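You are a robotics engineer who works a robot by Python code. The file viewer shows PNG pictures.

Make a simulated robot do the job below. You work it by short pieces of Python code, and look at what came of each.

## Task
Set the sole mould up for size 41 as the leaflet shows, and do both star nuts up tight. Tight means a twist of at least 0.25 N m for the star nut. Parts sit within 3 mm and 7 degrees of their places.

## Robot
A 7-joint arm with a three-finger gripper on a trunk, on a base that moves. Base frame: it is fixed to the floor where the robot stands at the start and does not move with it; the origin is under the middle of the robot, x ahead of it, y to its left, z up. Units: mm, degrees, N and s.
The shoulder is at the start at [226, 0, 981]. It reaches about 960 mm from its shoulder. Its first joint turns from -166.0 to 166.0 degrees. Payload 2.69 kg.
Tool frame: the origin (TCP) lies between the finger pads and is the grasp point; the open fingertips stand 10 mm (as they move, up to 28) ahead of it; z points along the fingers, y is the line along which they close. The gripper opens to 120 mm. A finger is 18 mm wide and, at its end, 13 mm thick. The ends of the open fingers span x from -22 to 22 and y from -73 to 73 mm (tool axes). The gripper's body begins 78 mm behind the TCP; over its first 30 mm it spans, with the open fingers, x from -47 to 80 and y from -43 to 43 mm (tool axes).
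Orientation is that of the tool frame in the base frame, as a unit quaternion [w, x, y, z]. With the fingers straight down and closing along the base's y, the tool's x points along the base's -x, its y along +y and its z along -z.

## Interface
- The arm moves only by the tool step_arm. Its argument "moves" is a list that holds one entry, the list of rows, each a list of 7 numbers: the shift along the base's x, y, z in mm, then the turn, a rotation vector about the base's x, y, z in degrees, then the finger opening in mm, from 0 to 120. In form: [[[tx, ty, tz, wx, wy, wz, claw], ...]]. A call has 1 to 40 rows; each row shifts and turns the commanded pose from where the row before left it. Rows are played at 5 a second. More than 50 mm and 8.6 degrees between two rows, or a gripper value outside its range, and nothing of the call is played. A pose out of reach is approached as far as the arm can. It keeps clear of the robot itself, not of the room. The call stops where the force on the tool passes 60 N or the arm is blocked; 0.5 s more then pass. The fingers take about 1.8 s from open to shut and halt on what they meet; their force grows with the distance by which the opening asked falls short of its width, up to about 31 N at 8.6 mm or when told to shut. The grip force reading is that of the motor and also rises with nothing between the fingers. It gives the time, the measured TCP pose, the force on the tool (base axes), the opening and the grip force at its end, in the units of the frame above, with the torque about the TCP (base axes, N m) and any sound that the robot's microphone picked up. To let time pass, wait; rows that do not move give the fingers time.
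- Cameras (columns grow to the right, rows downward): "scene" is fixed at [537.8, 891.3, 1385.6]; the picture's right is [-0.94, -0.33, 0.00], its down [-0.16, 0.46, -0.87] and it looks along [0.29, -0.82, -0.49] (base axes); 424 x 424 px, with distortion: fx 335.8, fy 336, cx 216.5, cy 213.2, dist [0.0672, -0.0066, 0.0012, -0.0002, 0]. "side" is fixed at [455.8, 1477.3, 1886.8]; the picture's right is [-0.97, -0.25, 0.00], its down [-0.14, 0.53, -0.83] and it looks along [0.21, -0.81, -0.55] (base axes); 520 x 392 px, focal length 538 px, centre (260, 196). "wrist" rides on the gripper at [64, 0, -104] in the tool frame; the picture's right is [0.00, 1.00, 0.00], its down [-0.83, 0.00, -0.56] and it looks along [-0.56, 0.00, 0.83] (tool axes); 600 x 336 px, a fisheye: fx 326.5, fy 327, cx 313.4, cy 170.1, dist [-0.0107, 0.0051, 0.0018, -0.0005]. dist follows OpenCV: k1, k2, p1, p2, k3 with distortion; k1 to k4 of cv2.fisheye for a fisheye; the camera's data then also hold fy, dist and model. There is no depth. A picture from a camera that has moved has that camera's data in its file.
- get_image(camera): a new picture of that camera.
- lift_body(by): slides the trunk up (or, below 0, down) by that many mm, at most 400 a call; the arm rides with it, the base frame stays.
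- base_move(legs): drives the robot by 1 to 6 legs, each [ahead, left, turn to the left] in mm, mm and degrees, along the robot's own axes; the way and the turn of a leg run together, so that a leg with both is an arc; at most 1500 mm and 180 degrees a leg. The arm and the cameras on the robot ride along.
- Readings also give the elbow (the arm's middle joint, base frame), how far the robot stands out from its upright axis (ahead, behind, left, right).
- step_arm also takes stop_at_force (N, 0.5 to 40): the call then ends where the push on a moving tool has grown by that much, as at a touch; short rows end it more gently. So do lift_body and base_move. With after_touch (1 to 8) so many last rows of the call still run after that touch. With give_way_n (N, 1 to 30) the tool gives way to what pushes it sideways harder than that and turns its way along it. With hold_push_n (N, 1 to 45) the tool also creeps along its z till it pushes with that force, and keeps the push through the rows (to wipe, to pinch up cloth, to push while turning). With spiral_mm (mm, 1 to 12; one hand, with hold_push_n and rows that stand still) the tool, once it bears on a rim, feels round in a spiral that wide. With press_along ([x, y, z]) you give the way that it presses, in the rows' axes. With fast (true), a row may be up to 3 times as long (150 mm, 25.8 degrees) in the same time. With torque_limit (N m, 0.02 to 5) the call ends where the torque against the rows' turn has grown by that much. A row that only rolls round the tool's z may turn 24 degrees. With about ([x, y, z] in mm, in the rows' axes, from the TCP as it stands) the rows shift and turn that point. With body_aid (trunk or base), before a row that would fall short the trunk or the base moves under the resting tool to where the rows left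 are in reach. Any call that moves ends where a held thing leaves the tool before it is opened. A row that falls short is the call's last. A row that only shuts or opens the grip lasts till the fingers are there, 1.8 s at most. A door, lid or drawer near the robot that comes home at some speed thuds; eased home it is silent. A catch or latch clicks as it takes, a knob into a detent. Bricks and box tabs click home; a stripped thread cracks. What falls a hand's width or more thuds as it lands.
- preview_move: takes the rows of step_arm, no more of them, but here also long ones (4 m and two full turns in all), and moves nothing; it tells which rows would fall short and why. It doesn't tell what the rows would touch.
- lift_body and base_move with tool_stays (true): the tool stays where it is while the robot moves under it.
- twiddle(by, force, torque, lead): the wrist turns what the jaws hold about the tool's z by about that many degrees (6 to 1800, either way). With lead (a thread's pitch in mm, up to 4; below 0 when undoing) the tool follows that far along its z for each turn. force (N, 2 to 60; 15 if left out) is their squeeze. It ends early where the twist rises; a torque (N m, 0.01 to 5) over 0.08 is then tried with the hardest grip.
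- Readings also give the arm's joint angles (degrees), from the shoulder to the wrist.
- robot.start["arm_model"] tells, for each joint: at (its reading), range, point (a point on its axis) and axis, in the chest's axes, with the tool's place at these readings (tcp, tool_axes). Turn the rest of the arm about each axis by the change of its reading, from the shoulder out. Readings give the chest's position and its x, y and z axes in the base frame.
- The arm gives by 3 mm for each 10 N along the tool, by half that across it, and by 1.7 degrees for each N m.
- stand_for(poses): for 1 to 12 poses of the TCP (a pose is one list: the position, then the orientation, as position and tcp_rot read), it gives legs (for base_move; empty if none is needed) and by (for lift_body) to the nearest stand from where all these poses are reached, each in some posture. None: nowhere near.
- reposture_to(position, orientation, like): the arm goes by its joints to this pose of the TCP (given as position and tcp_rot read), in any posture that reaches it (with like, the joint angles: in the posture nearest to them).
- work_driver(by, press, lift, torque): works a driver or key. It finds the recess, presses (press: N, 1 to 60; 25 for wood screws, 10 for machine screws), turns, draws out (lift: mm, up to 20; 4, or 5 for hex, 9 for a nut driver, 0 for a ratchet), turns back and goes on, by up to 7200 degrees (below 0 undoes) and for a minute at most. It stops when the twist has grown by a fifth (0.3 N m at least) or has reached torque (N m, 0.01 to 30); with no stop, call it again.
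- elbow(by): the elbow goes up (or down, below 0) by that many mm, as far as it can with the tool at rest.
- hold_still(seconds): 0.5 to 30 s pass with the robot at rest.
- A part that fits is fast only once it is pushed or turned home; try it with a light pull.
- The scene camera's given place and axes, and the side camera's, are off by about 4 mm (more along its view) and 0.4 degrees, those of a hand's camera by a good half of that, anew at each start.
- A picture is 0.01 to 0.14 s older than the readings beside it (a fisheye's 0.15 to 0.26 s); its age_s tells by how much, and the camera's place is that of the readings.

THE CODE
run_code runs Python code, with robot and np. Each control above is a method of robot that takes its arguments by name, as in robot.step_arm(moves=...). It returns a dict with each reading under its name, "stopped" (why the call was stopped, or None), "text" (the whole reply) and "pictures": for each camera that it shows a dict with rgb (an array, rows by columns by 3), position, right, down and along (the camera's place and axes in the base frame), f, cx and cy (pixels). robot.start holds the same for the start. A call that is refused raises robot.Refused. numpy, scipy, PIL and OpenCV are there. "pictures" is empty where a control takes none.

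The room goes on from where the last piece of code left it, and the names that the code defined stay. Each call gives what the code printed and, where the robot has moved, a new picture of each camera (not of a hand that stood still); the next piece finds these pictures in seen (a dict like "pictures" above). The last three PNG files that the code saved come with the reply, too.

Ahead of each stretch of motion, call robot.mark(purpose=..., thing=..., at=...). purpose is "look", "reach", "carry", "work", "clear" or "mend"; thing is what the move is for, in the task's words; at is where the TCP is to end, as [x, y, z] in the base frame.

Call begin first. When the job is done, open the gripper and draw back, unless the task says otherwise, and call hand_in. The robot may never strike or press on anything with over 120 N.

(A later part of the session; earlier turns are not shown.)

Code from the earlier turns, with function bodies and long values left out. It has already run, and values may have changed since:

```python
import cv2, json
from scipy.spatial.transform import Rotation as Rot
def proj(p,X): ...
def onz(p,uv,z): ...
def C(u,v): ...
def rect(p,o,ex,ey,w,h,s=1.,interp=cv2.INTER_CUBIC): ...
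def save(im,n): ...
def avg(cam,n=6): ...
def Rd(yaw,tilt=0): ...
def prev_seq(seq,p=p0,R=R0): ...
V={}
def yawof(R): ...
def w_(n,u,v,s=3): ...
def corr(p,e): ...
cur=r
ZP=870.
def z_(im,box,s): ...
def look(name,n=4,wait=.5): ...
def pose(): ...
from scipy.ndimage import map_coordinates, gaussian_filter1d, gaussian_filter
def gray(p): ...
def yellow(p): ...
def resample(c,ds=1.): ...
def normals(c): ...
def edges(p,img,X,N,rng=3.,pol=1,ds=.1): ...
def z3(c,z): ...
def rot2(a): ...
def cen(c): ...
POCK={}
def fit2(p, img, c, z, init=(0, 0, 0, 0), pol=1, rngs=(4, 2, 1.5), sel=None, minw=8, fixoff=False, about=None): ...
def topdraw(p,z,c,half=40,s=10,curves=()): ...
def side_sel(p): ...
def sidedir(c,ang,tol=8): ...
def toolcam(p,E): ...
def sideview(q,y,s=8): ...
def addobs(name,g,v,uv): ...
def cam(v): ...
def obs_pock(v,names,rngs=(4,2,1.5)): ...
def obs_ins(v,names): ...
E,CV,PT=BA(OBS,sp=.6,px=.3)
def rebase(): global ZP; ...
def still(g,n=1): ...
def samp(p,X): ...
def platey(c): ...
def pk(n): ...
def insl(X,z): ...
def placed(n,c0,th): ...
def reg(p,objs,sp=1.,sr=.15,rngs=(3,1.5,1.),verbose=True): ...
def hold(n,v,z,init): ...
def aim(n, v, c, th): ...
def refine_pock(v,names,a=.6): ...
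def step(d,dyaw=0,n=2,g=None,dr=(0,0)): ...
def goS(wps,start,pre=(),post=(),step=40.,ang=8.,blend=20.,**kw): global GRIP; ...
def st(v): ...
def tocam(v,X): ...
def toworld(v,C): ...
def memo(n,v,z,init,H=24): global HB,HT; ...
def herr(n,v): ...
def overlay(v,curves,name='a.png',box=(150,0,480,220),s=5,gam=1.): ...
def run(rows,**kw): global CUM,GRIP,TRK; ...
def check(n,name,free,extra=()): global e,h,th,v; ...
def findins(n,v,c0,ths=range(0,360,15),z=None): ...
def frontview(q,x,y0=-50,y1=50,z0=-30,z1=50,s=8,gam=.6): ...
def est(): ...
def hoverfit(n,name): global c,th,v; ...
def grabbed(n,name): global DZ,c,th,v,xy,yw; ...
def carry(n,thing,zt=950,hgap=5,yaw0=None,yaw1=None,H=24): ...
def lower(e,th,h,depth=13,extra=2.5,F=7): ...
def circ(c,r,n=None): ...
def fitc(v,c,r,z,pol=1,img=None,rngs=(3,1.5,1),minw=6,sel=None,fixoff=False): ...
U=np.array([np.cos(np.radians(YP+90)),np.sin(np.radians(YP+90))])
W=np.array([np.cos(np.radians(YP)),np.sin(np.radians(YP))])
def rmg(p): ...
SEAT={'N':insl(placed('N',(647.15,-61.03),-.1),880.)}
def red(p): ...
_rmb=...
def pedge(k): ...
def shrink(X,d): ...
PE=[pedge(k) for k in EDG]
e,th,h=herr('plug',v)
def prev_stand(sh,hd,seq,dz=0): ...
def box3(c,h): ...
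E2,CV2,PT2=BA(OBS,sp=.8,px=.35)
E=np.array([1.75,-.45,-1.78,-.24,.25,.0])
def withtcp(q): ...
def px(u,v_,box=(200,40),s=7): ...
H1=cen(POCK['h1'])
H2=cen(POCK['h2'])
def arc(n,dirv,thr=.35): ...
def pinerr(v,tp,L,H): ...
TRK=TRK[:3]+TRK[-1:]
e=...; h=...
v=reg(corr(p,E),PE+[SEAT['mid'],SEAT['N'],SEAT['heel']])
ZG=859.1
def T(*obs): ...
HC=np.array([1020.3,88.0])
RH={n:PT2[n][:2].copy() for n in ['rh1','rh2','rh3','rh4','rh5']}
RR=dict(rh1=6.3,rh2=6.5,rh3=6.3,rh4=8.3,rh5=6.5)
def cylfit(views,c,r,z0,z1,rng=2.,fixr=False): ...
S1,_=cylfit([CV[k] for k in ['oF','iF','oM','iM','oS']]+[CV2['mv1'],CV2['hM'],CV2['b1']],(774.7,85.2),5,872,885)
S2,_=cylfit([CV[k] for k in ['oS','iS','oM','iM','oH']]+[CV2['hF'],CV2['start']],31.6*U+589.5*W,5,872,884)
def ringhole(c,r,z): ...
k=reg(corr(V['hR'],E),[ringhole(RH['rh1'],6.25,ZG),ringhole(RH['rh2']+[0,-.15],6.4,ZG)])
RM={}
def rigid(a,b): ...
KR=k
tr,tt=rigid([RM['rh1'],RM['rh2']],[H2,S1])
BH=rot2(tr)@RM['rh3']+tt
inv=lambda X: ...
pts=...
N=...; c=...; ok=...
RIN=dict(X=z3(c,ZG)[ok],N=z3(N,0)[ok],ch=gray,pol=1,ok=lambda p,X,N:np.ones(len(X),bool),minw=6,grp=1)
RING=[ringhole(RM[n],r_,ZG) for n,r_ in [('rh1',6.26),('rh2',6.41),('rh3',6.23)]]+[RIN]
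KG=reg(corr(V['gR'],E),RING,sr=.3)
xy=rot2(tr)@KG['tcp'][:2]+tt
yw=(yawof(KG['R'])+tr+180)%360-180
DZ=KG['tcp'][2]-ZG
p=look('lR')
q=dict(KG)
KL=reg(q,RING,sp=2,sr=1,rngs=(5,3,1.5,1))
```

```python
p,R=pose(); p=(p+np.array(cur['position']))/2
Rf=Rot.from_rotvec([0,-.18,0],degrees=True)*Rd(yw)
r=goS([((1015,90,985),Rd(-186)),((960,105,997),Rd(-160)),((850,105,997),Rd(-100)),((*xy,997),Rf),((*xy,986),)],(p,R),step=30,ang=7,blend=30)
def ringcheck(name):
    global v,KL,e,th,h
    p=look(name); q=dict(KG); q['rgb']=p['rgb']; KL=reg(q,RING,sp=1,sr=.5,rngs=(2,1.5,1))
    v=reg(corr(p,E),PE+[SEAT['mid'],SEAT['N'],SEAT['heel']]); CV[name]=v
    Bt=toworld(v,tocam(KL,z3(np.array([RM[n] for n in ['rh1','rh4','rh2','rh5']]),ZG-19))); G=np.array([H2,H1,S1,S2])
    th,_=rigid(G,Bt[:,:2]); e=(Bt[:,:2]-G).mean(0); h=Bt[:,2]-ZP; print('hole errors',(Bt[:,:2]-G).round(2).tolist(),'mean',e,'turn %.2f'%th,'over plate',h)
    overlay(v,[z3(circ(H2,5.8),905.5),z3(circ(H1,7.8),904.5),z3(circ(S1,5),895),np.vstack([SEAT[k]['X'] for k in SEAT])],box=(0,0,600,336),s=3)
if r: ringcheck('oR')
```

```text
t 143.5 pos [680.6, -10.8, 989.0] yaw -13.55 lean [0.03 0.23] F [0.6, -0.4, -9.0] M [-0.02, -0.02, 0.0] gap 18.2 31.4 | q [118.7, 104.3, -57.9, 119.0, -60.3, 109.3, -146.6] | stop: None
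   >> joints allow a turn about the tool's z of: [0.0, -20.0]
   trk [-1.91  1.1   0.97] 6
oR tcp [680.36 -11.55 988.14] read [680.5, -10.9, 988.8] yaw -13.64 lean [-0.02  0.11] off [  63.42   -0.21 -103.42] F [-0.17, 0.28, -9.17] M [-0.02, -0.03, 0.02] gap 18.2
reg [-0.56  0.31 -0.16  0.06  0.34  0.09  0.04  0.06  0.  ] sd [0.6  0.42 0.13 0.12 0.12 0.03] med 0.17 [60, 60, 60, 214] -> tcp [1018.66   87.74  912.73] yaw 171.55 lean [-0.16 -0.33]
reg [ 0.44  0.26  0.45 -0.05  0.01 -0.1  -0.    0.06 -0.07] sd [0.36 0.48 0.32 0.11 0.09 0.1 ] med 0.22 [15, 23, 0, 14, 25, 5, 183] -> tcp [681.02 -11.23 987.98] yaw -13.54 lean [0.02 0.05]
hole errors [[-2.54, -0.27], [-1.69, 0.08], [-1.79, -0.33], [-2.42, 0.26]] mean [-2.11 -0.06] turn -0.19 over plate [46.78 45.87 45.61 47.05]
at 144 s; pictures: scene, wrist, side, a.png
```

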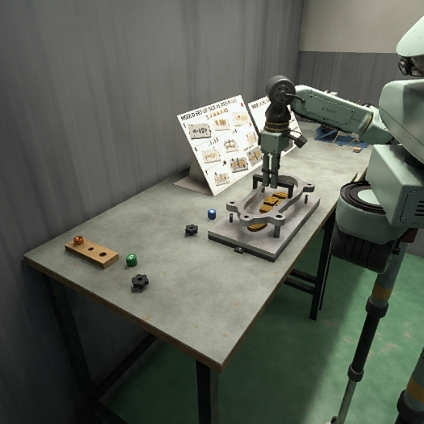

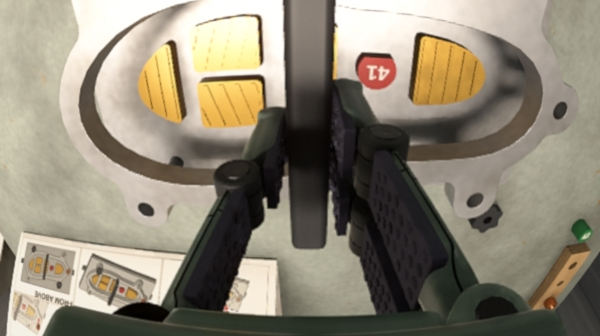

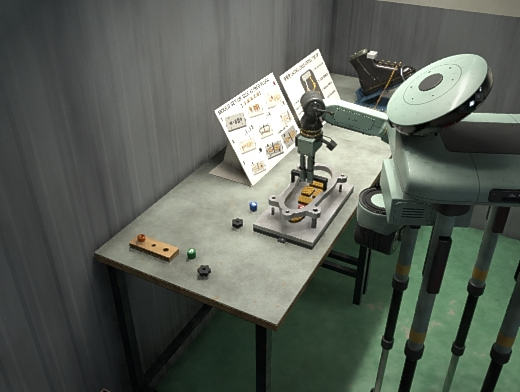

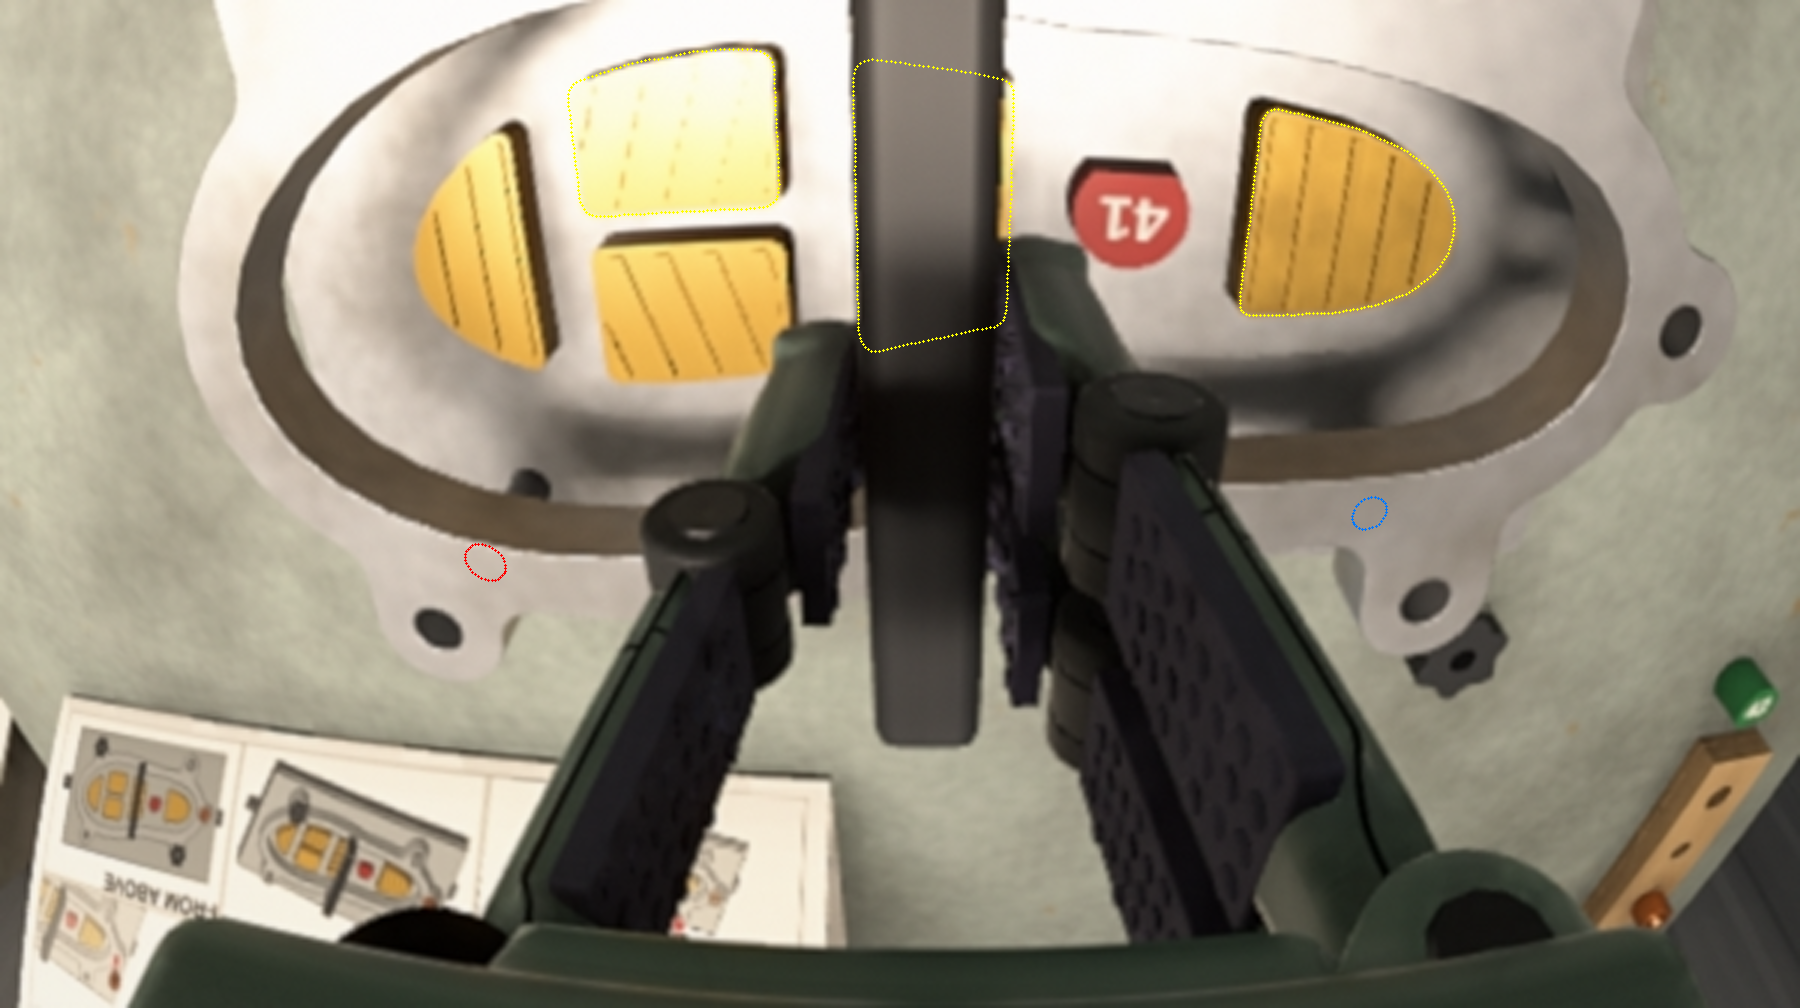

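```python
for n,d,t in [('F',(.08,-.21),-.3),('toe',(.6,.03),-.3)]:
    SEAT[n]=insl(placed(n,cen(POCK[n])+d,t),880.); SEAT[n]['X']=SEAT[n]['X']-.48*SEAT[n]['N']
for n in SEAT: SEAT[n]['ok']=lambda p,X,N:(samp(p,X-1.3*N)@[.85,0,-1])>0
ALL=list(SEAT.values())
def ringcheck(name,new=True):
    global v,KL,e,th,h
    p=look(name) if new else V[name]; q=dict(KG); q['rgb']=p['rgb']; KL=reg(q,RING,sp=1,sr=.5,rngs=(2.5,1.5,1))
    v=reg(corr(p,E),[SEAT[k] for k in ['N','F','toe','heel']]); CV[name]=v
    Bt=toworld(v,tocam(KL,z3(np.array([RM[n] for n in ['rh1','rh4','rh2','rh5']]),ZG-19))); G=np.array([H2,H1,S1,S2])
    th,_=rigid(G,Bt[:,:2]); e=(Bt[:,:2]-G).mean(0); h=Bt[:,2]-ZP; print('hole errors',(Bt[:,:2]-G).round(2).tolist(),'mean',e,'turn %.2f'%th,'over plate',h)
    overlay(v,[z3(circ(H2,5.8),905.5),z3(circ(H1,7.8),904.5),z3(circ(S1,5),895),np.vstack([SEAT[k]['X'] for k in SEAT])],box=(0,0,600,336),s=3)
ringcheck('oR',False)
for n in ['N','F','toe','heel']: c,t,X=hold(n,v,880,(cen(POCK[n]),0)); print('   ',c-cen(POCK[n]))
rmb=red; c,t,X=hold('plug',v,880,(cen(POCK['plug']),0)); rmb=_rmb; print(c-cen(POCK['plug']))
```

```text
reg [-0.57  0.31 -0.16  0.06  0.34  0.09  0.04  0.06  0.  ] sd [0.6  0.42 0.13 0.12 0.12 0.03] med 0.17 [60, 60, 60, 214] -> tcp [1018.67   87.75  912.73] yaw 171.55 lean [-0.16 -0.33]
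reg [-0.14  0.61  0.33  0.    0.11 -0.13  0.    0.15  0.  ] sd [0.41 0.46 0.19 0.12 0.09 0.04] med 0.18 [101, 146, 156, 183] -> tcp [681.05 -11.62 988.21] yaw -13.47 lean [-0.01  0.13]
hole errors [[-2.38, -0.5], [-1.86, -0.26], [-1.91, -0.5], [-2.3, -0.15]] mean [-2.11 -0.35] turn -0.11 over plate [46.81 46.3  45.91 47.22]
held N [646.66 -60.49] [0.22 0.11] 0.11 0.33 153
    [-0.58  0.11]
held F [689.07 -71.47] [ 0.  -0.3] 0.1 0.21 147
    [ 0.18 -0.23]
held toe [ 660.93 -119.07] [-0.02 -0.35] 0.12 0.17 153
    [ 0.63 -0.03]
held heel [700.19  84.95] [-0.76 -0.36] 0.1 0.17 183
    [0.33 0.08]
held plug [690.1   33.62] [-0.45 -0.52] 0.1 0.14 85
[ 0.26 -0.37]
at 144 s; pictures: a.png
```

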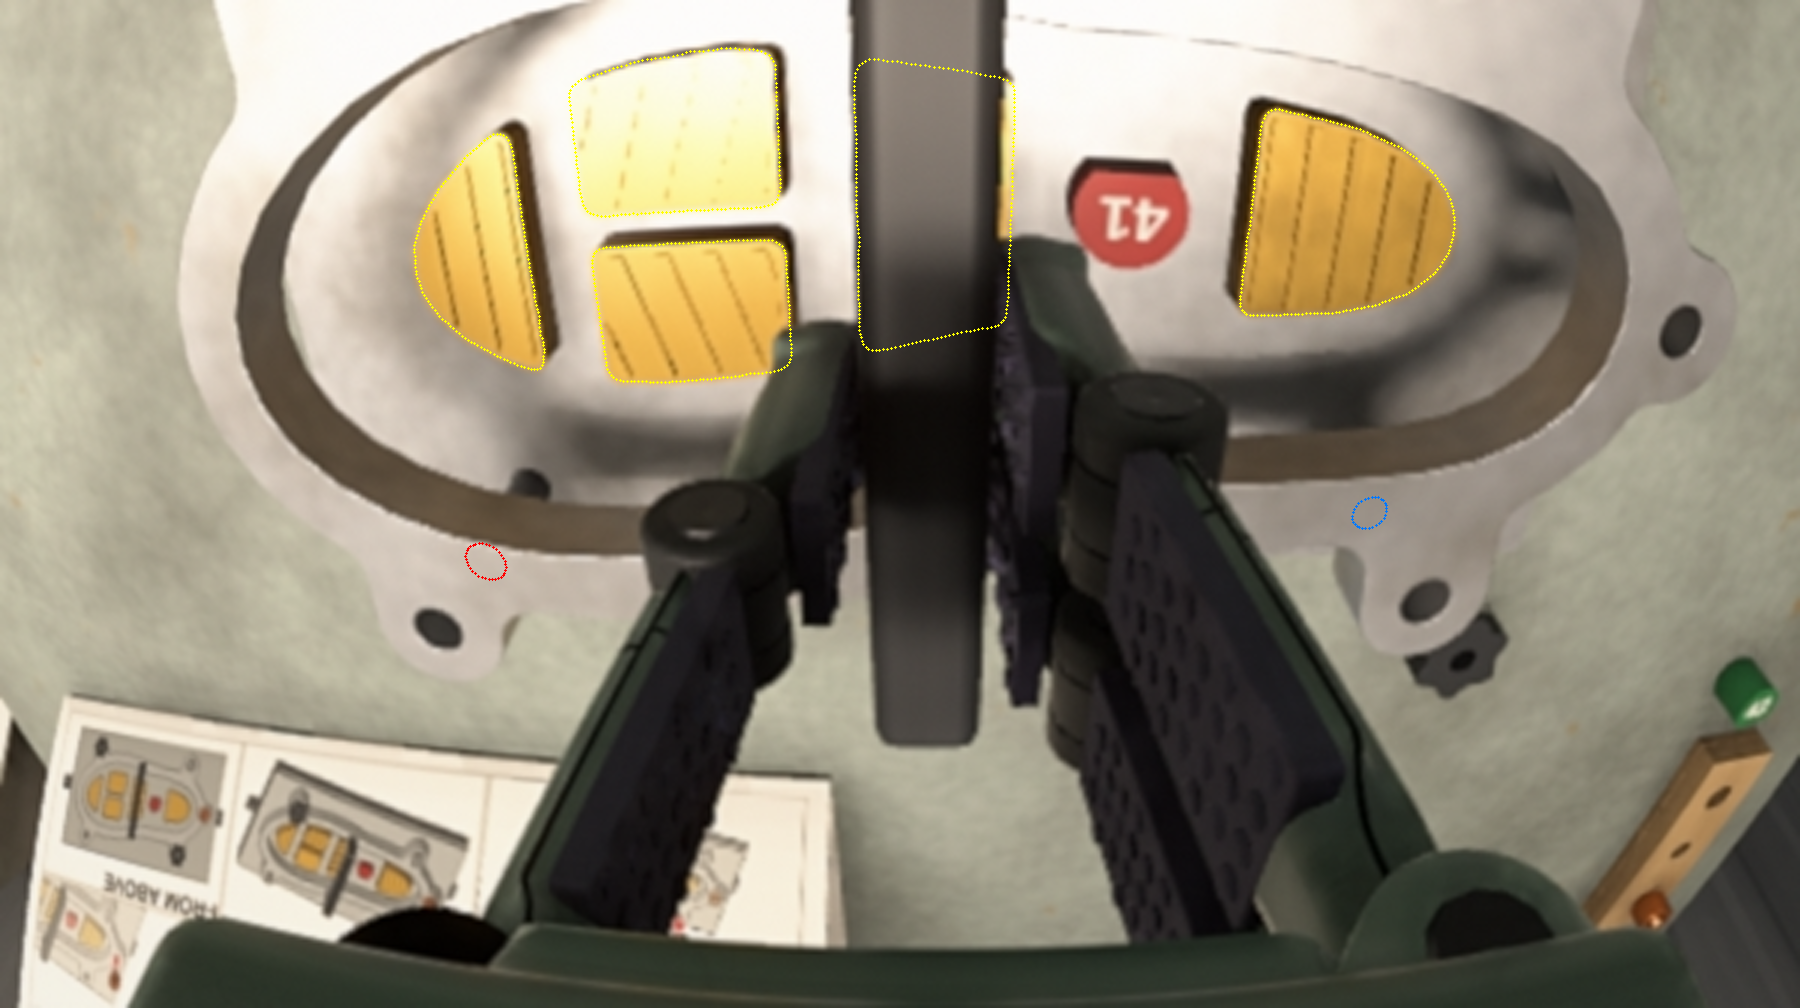

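```python
rows=step([1.9,.1,-4],.1,1,dr=(.2,0))+step([0,0,-16],0,5)+step([0,0,-30],0,7)
t=robot.preview_move(moves=[rows])['text']; print(t)
if 'every row' in t: r=run(rows,stop_at_force=9); ringcheck('iR')
```

```text
every row is in reach
t 147.2 pos [684.1, -12.0, 944.0] yaw -13.10 lean [-0.21  0.14] F [-3.0, 0.8, -7.1] M [0.03, -0.04, -0.09] gap 18.2 30.7 | q [119.1, 100.9, -62.5, 123.1, -64.8, 106.1, -146.2] | stop: stopped in row 13: the force on the tool changed by as much as was asked; the commanded pose now lies on the row's line, as far along as the tool got
   >> joints allow a turn about the tool's z of: [0.0, -30.0]
   >> stopped in row 13: the force on the tool changed by as much as was asked; the commanded pose now lies on the row's line, as far along as the tool got
   trk [0. 0. 0.] 1
iR tcp [684.5  -12.07 944.16] read [684.1, -11.9, 944.0] yaw -13.30 lean [-0.09  0.06] off [  63.41   -0.22 -103.42] F [-3.72, -0.1, -7.97] M [-0.06, 0.04, -0.04] gap 18.2
reg [-0.55  0.77 -0.22  0.14  0.19 -0.16  0.13  0.01  0.  ] sd [0.62 0.48 0.15 0.14 0.12 0.03] med 0.18 [42, 53, 60, 214] -> tcp [1018.51   88.09  912.96] yaw 171.68 lean [-0.05 -0.08]
reg [-0.38 -0.4   0.86  0.11  0.1  -0.17 -0.    0.08  0.  ] sd [0.28 0.37 0.13 0.12 0.07 0.03] med 0.18 [133, 145, 156, 183] -> tcp [684.41 -12.24 943.1 ] yaw -13.11 lean [-0.2   0.07]
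hole errors [[1.31, -0.32], [0.76, -0.48], [0.84, -0.13], [1.25, -0.6]] mean [ 1.04 -0.38] turn 0.12 over plate [1.01 1.44 0.8  1.67]
at 148 s; pictures: scene, wrist, side, a.png
```

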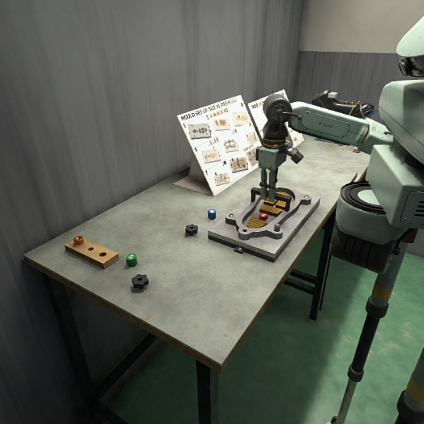

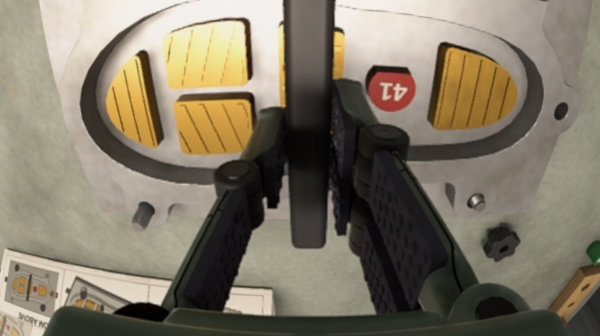

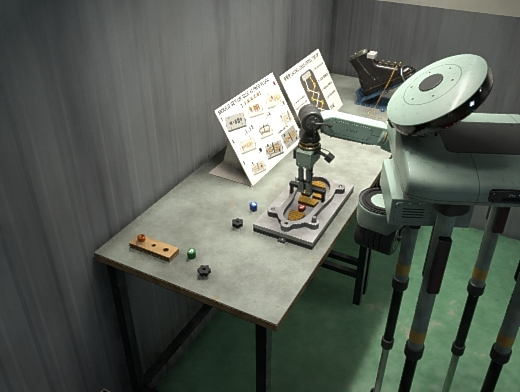

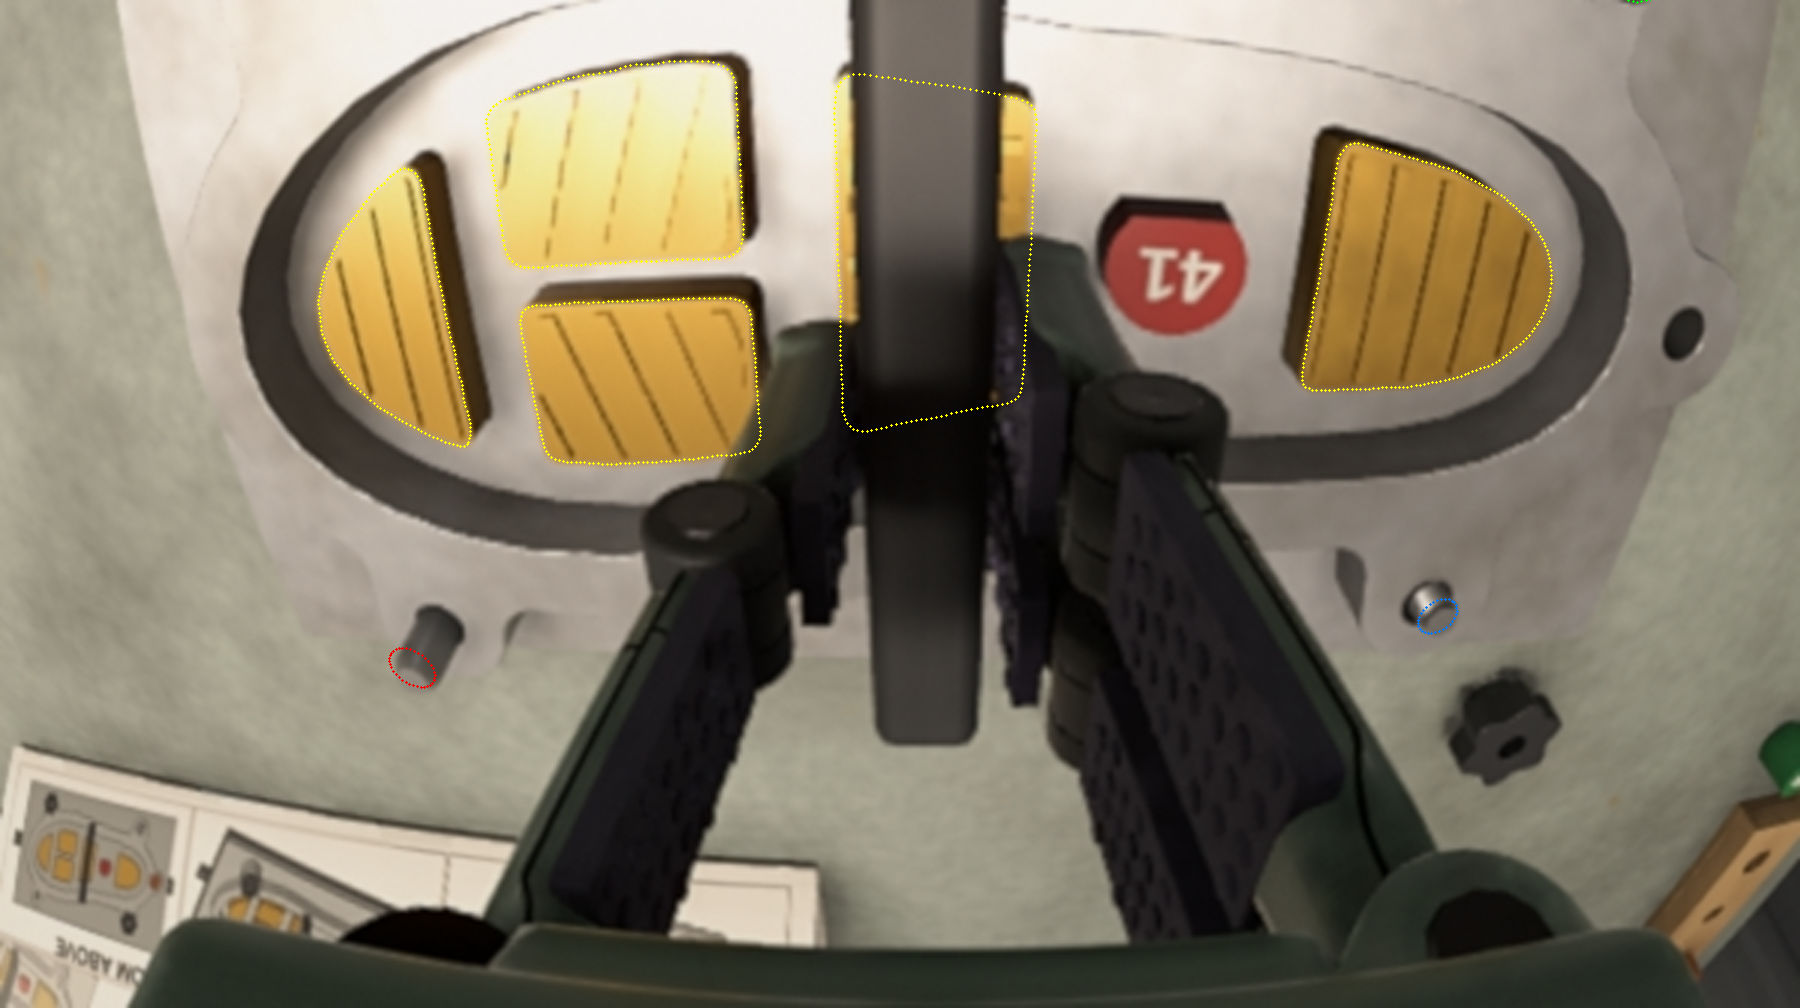

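```python
robot.mark(purpose='work',thing='seat the mould ring',at=[683,-12,942])
r=run(step([-1.2,.3,-1.5],0,1)+step([0,0,-3.5],0,2)); ringcheck('iR2')
```

```text
t 148.5 pos [683.7, -11.5, 943.7] yaw -13.21 lean [0.14 0.21] F [0.9, -2.7, 6.0] M [0.09, 0.01, -0.02] gap 18.2 31.0 | q [119.2, 100.7, -62.4, 123.4, -65.0, 106.0, -146.2] | stop: None
   >> joints allow a turn about the tool's z of: [0.0, -30.0]
   trk [0.4  0.1  2.35] 2
iR2 tcp [683.12 -11.8  942.76] read [683.7, -11.5, 943.7] yaw -13.21 lean [0.07 0.04] off [  63.43   -0.22 -103.4 ] F [0.96, -1.91, 4.55] M [0.07, -0.02, -0.01] gap 18.2
reg [-0.39  0.73 -0.25  0.1   0.16 -0.15  0.15  0.04  0.  ] sd [0.61 0.48 0.15 0.15 0.12 0.03] med 0.18 [42, 49, 60, 214] -> tcp [1018.48   88.    913.02] yaw 171.65 lean [-0.08 -0.05]
reg [ 0.06  0.81  0.46  0.    0.06 -0.11  0.    0.09  0.  ] sd [0.28 0.37 0.13 0.12 0.07 0.03] med 0.19 [137, 147, 156, 183] -> tcp [684.07 -11.82 942.84] yaw -13.08 lean [0.06 0.03]
hole errors [[1.36, 0.04], [0.54, -0.22], [0.66, 0.28], [1.26, -0.38]] mean [ 0.95 -0.07] turn 0.18 over plate [0.9  0.88 0.83 0.96]
at 149 s; pictures: scene, wrist, side, a.png
```

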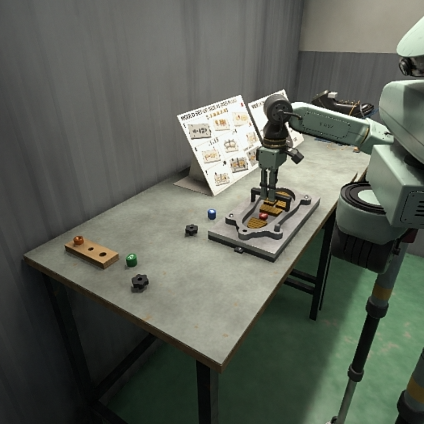

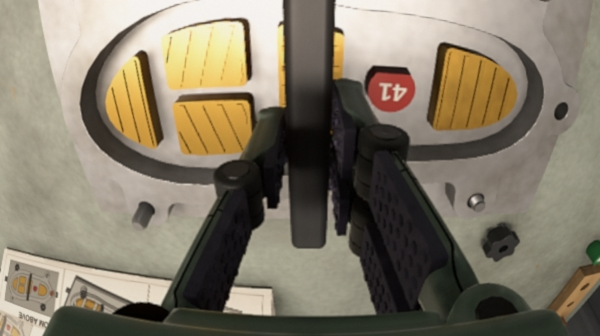

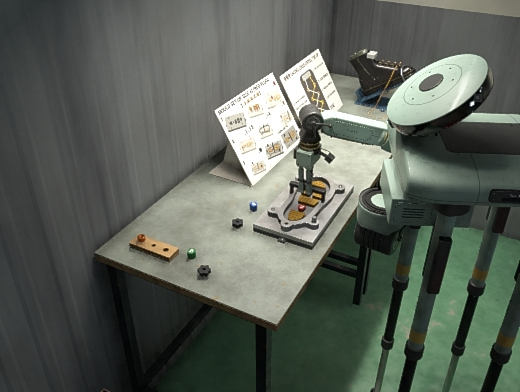

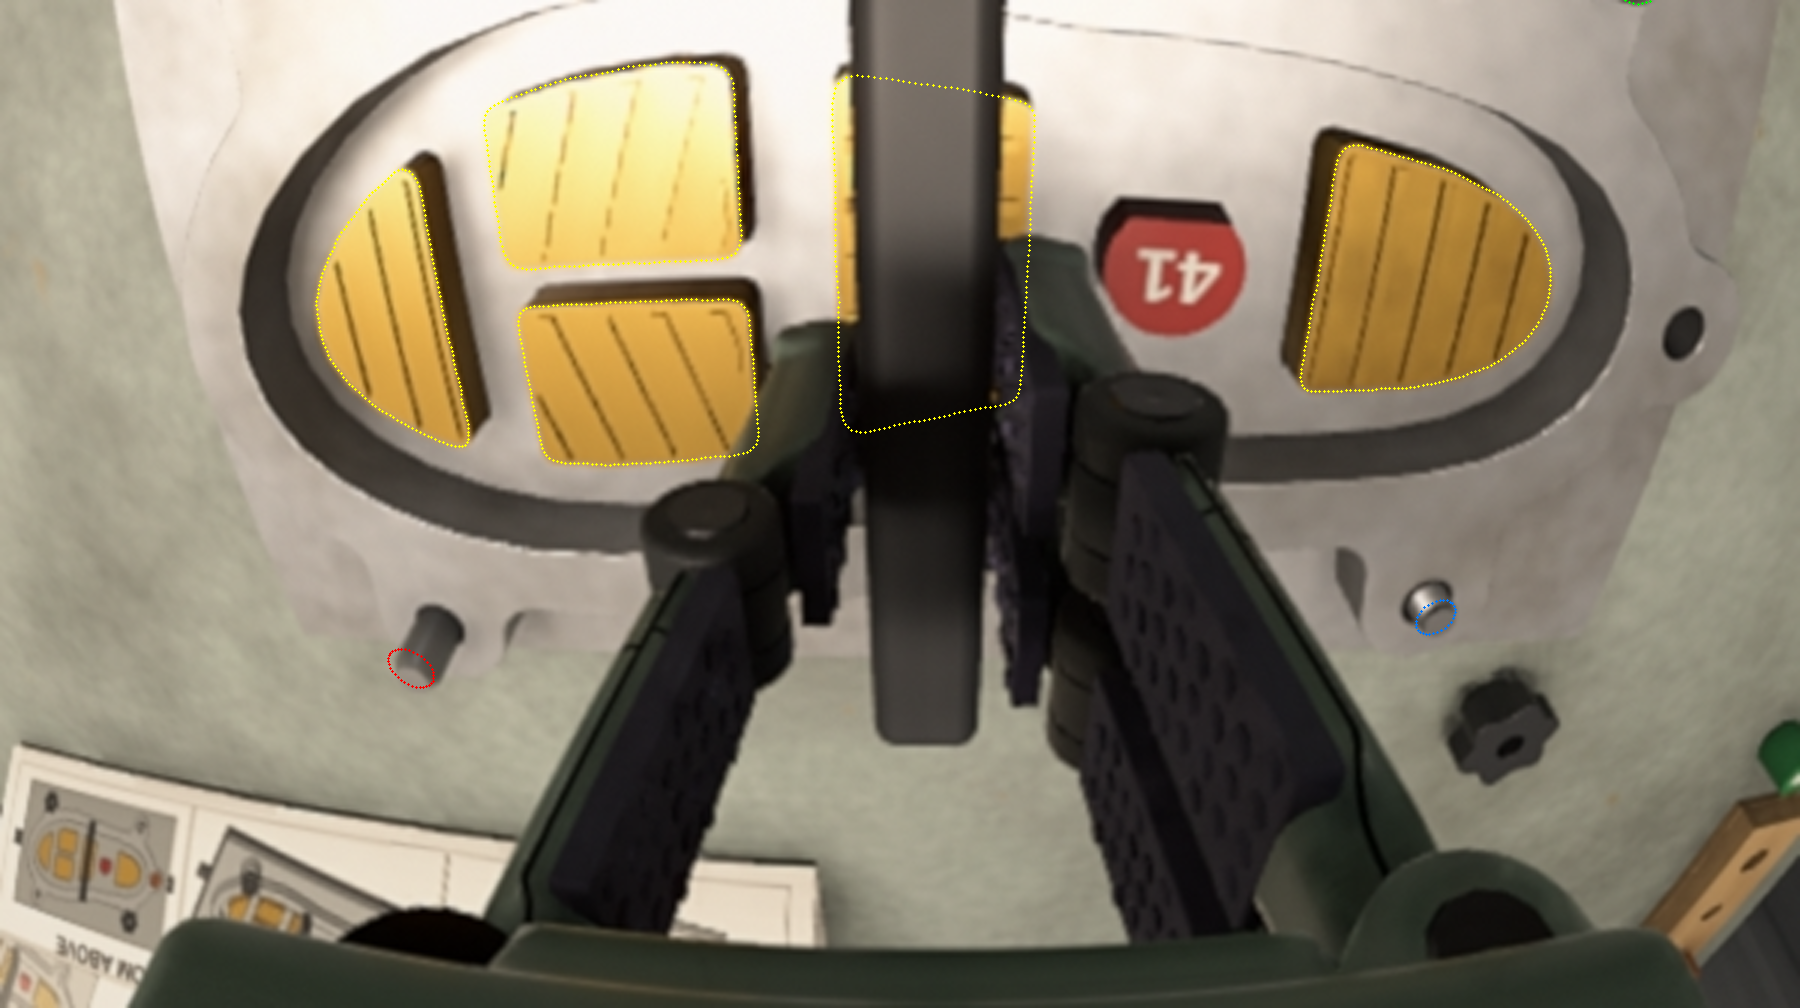

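```python
ZR=888.9
f=fitc(v,BH,6.2,ZR); print(BH,f); BH=f[:2]
RINS=dict(RIN); RINS['X']=toworld(v,tocam(KL,RIN['X'])); RINS['N']=toworld(v,tocam(KL,RIN['X']+RIN['N']))-RINS['X']; RINS['grp']=0
for kk in ['hS','gS']:
    k=corr(V[kk],E); print(kk,fitc(k,(1132.8,309),11.8,876,pol=-1,img=np.asarray(k['rgb'],float)[...,0]), fitc(k,(1044.8,330.3),8.3,858.8))
p,R=est()
for y in (-14,-60): print(prev_seq([((684,-12,975),Rd(-14)),((900,140,965),Rd(y)),((1132.5,308.8,925),Rd(y)),((1132.5,308.8,892),Rd(y)),((1132.5,308.8,930),Rd(y)),((1000,260,955),Rd(y)),((*BH,955),Rd(y)),((*BH,915),Rd(y))],p,R))
k=dict(CV2['scene']); k['rgb']=avg('scene',8)['rgb']
d=np.array([1132.6,308.8])-k['position'][:2]; d/=np.linalg.norm(d); ex=np.array([d[1],-d[0],0])
im=rect(k,np.array([1132.6,308.8,900])-35*ex,ex,[0,0,-1],70,65,12).copy()
for kk in range(0,65,5): cv2.line(im,(0,kk*12),(60,kk*12),(0,200,200),1); cv2.putText(im,str(900-kk),(2,kk*12-2),0,.5,(255,0,255),1)
save(np.hstack([im,z_(V['gS']['rgb'],(270,0,345,65),12)]),'a.png')
```

```text
[715.65 148.5 ] [716.21 148.5    6.29   0.13  60.  ]
hS [1133.31  310.01   11.39    0.17   43.  ] [1046.03  330.69    8.95    0.1    60.  ]
gS [1131.78  309.22   11.49    0.24   48.  ] [1043.79  330.17    9.1     0.17   45.  ]
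every row is in reach
every row is in reach
at 149 s; pictures: scene, wrist, side, a.png
```

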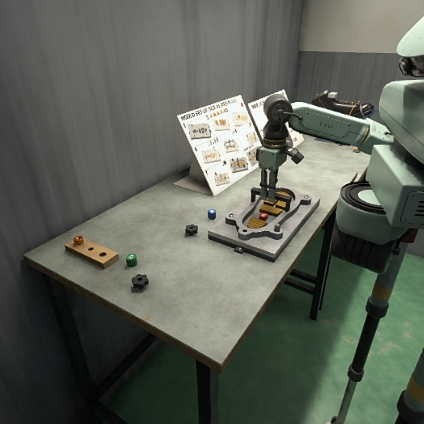

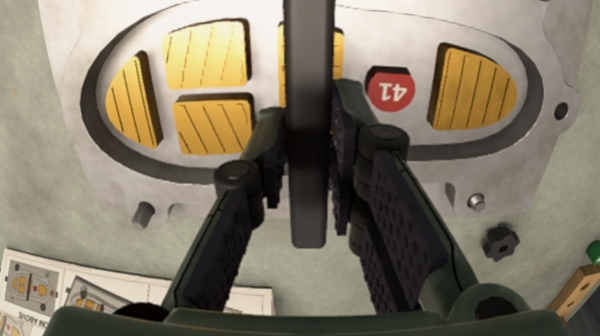

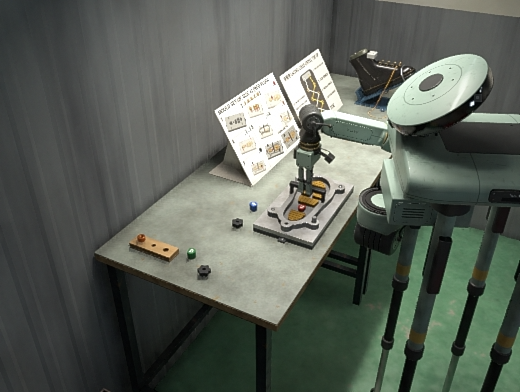

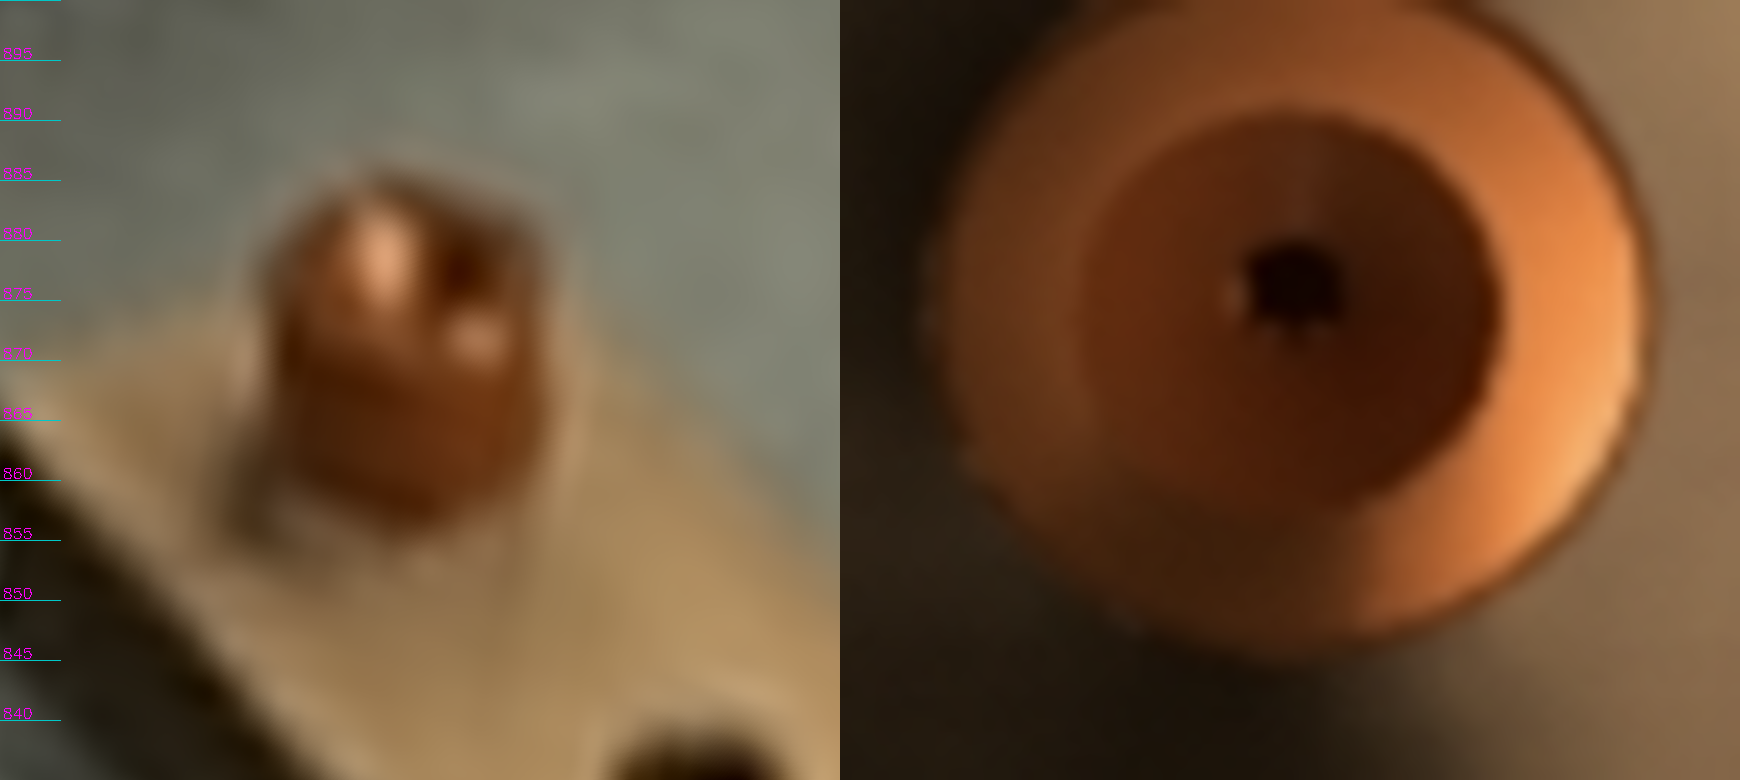

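```python
robot.mark(purpose='clear',thing='mould ring',at=[684,-12,942])
run(still(34)); TRK=TRK[-1:]
robot.mark(purpose='reach',thing='sprue bush',at=[1132.5,309.5,893])
p,R=est(); g=(1132.5,309.5)
r=goS([((p[0],p[1],966),),((p[0],p[1],980),),((800,70,975),Rd(-14),40),((*g,928),),((*g,912),),((*g,893.3),)],(p,R),step=36,blend=15)
def copper(p): f=np.asarray(p['rgb'],float); return 255*(f[...,0]-f[...,1])/(f[...,0]+f[...,1]+10)
if r:
    p=look('hU'); q=toolcam(p,E); zt=(p['tcp'][2]+cur['position'][2])/2-876.7; print(zt); overlay(q,[z3(circ((0,0),12),zt),z3(circ((0,0),7),zt)],box=(200,40,420,220),s=7,gam=.6)
```

```text
t 150.2 pos [683.9, -11.6, 943.9] yaw -13.21 lean [0.03 0.23] F [0.8, 0.1, 0.0] M [0.0, -0.01, -0.04] gap 33.8 0.0 | q [119.1, 100.7, -62.4, 123.2, -65.0, 106.1, -146.2] | stop: None
   >> mean force: [-0.22, 0.06, -2.38]
   >> joints allow a turn about the tool's z of: [0.0, -30.0]
   trk [0.4 0.  1.7] 3
t 154.4 pos [1130.0, 309.5, 888.5] yaw -13.67 lean [-0.11  0.01] F [0.0, 0.0, 4.9] M [0.01, -0.03, -0.05] gap 40.9 0.1 | q [20.3, 103.7, -96.4, 31.2, -77.4, 98.5, -145.0] | stop: None
   >> joints allow a turn about the tool's z of: [320.0, -20.0]
   trk [-1.33 -0.04 -2.54] 2
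hU tcp [1130.93  310.92  887.48] read [1130.0, 309.5, 888.4] yaw -13.76 lean [-0.01  0.12] off [  63.41   -0.19 -103.38] F [-0.5, 0.64, 4.23] M [-0.01, -0.01, -0.02] gap 40.9
11.240793149912065
at 155 s; pictures: scene, wrist, side, a.png
```

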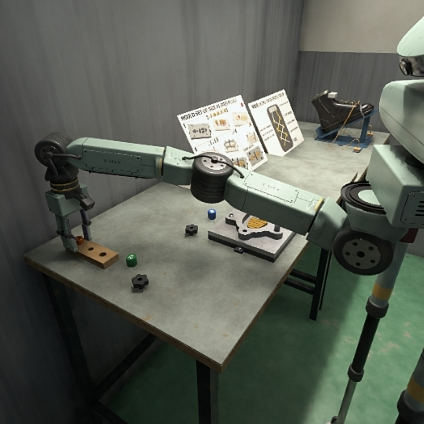

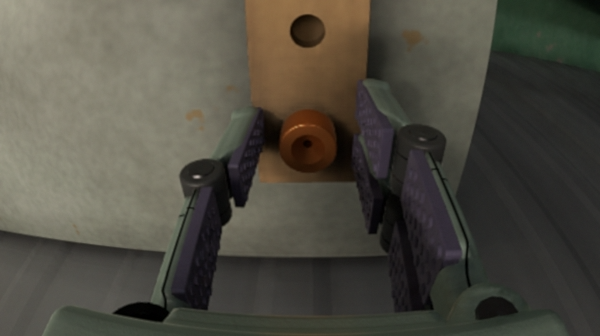

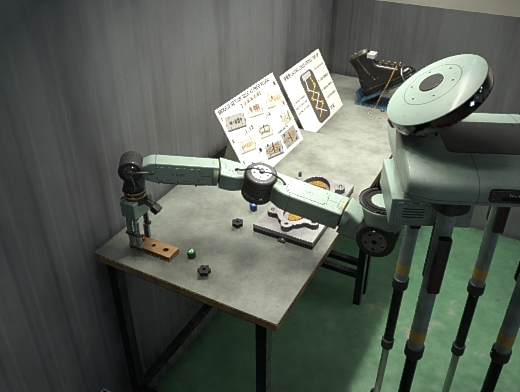

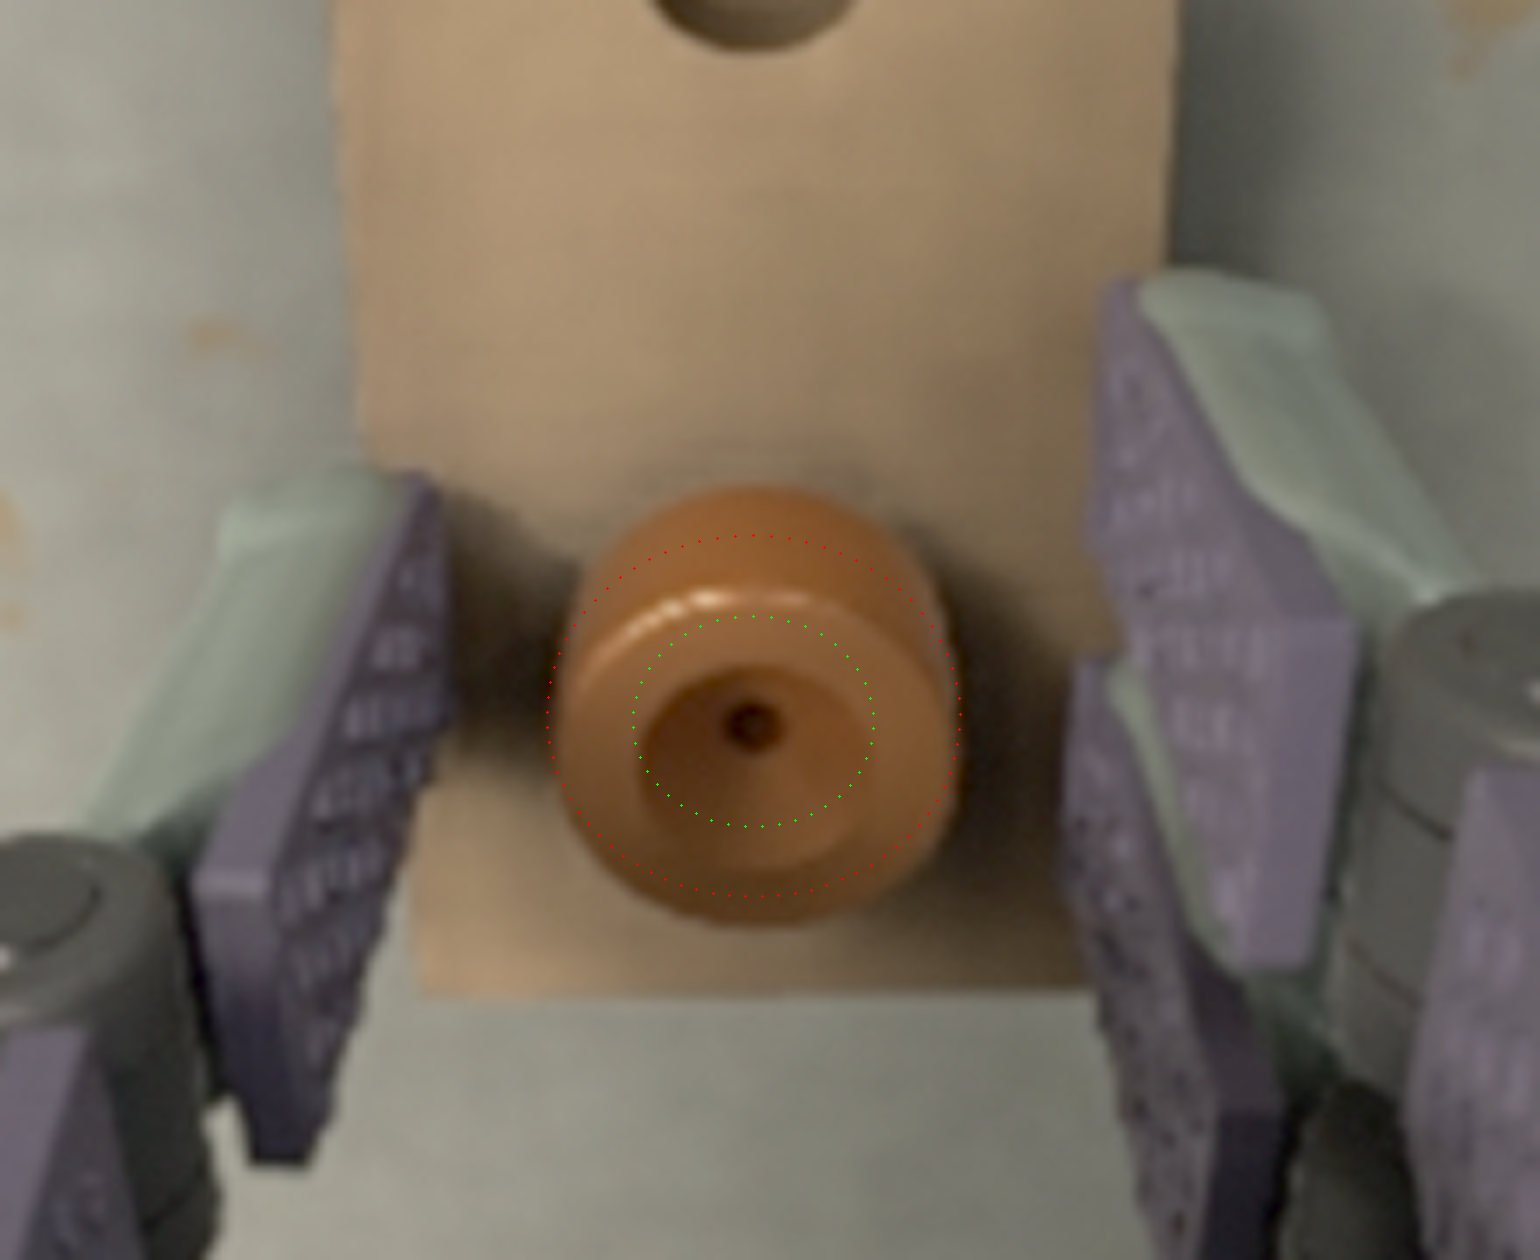

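```python
t=onz(q,px(757,768),zt)[0]; d=p['R'].apply([t[0],t[1]-.3,0]); print(t,d)
r=run(step([d[0]*.85,d[1]*.85,6],0,1,g=32)+still(32)); TRK=TRK[-1:]
p=look('hU2'); q=toolcam(p,E); zt=(p['tcp'][2]+cur['position'][2])/2-876.7; print(zt); overlay(q,[z3(circ((0,0),12),zt),z3(circ((0,0),7),zt)],'b.png',box=(200,40,420,220),s=5,gam=.6)
f=fitc(q,(0,0),7,zt,pol=1,img=np.asarray(q['rgb'],float)[...,0],minw=3); print(f)
if np.hypot(*f[:2])<1.3 and 13.5<zt<19:
    r=run(still(13)); p=look('gU'); q=toolcam(p,E); zt=(zt+(p['tcp'][2]+cur['position'][2])/2-876.7)/2
    f=fitc(q,(0,0),7,zt,pol=1,img=np.asarray(q['rgb'],float)[...,0],minw=3); print(f,zt); overlay(q,[z3(circ(f,12),zt),z3(circ(f,7),zt)],box=(200,40,420,220),s=5,gam=.6)
```

```text
[-2.97  0.22 11.24] [ 2.87 -0.78 -0.  ]
t 155.7 pos [1132.5, 308.1, 893.2] yaw -13.89 lean [0. 0.] F [0.3, -1.2, -0.3] M [0.01, 0.03, 0.0] gap 32.0 0.1 | q [19.2, 103.9, -96.5, 28.8, -77.6, 99.0, -146.2] | stop: None
   >> joints allow a turn about the tool's z of: [320.0, -20.0]
   trk [-0.84 -0.52 -2.56] 3
hU2 tcp [1131.8   308.26  892.92] read [1132.4, 308.2, 893.4] yaw -13.86 lean [-0.01 -0.02] off [  63.43   -0.19 -103.37] F [-0.24, -0.12, -0.05] M [-0.01, -0.03, -0.03] gap 32.0
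16.459418359620486
[-0.62  0.86  6.77  0.3  35.  ]
t 157.2 pos [1132.4, 308.2, 893.3] yaw -13.89 lean [0. 0.] F [0.3, -0.1, -1.3] M [-0.01, -0.02, -0.03] gap 23.4 28.3 | q [19.3, 103.9, -96.5, 28.8, -77.6, 99.1, -146.2] | stop: None
   >> mean force: [-0.22, -0.07, 0.07]
   >> joints allow a turn about the tool's z of: [320.0, -20.0]
   trk [-0.05  0.05  0.05] 2
gU tcp [1131.79  308.27  892.81] read [1132.4, 308.2, 893.3] yaw -13.86 lean [-0.02 -0.02] off [  63.43   -0.19 -103.37] F [0.0, -0.1, 0.29] M [-0.01, -0.04, -0.02] gap 23.4
[-1.01  0.89  6.97  0.13 46.  ] 16.407251968808225
at 158 s; pictures: scene, wrist, side, b.png, a.png
```

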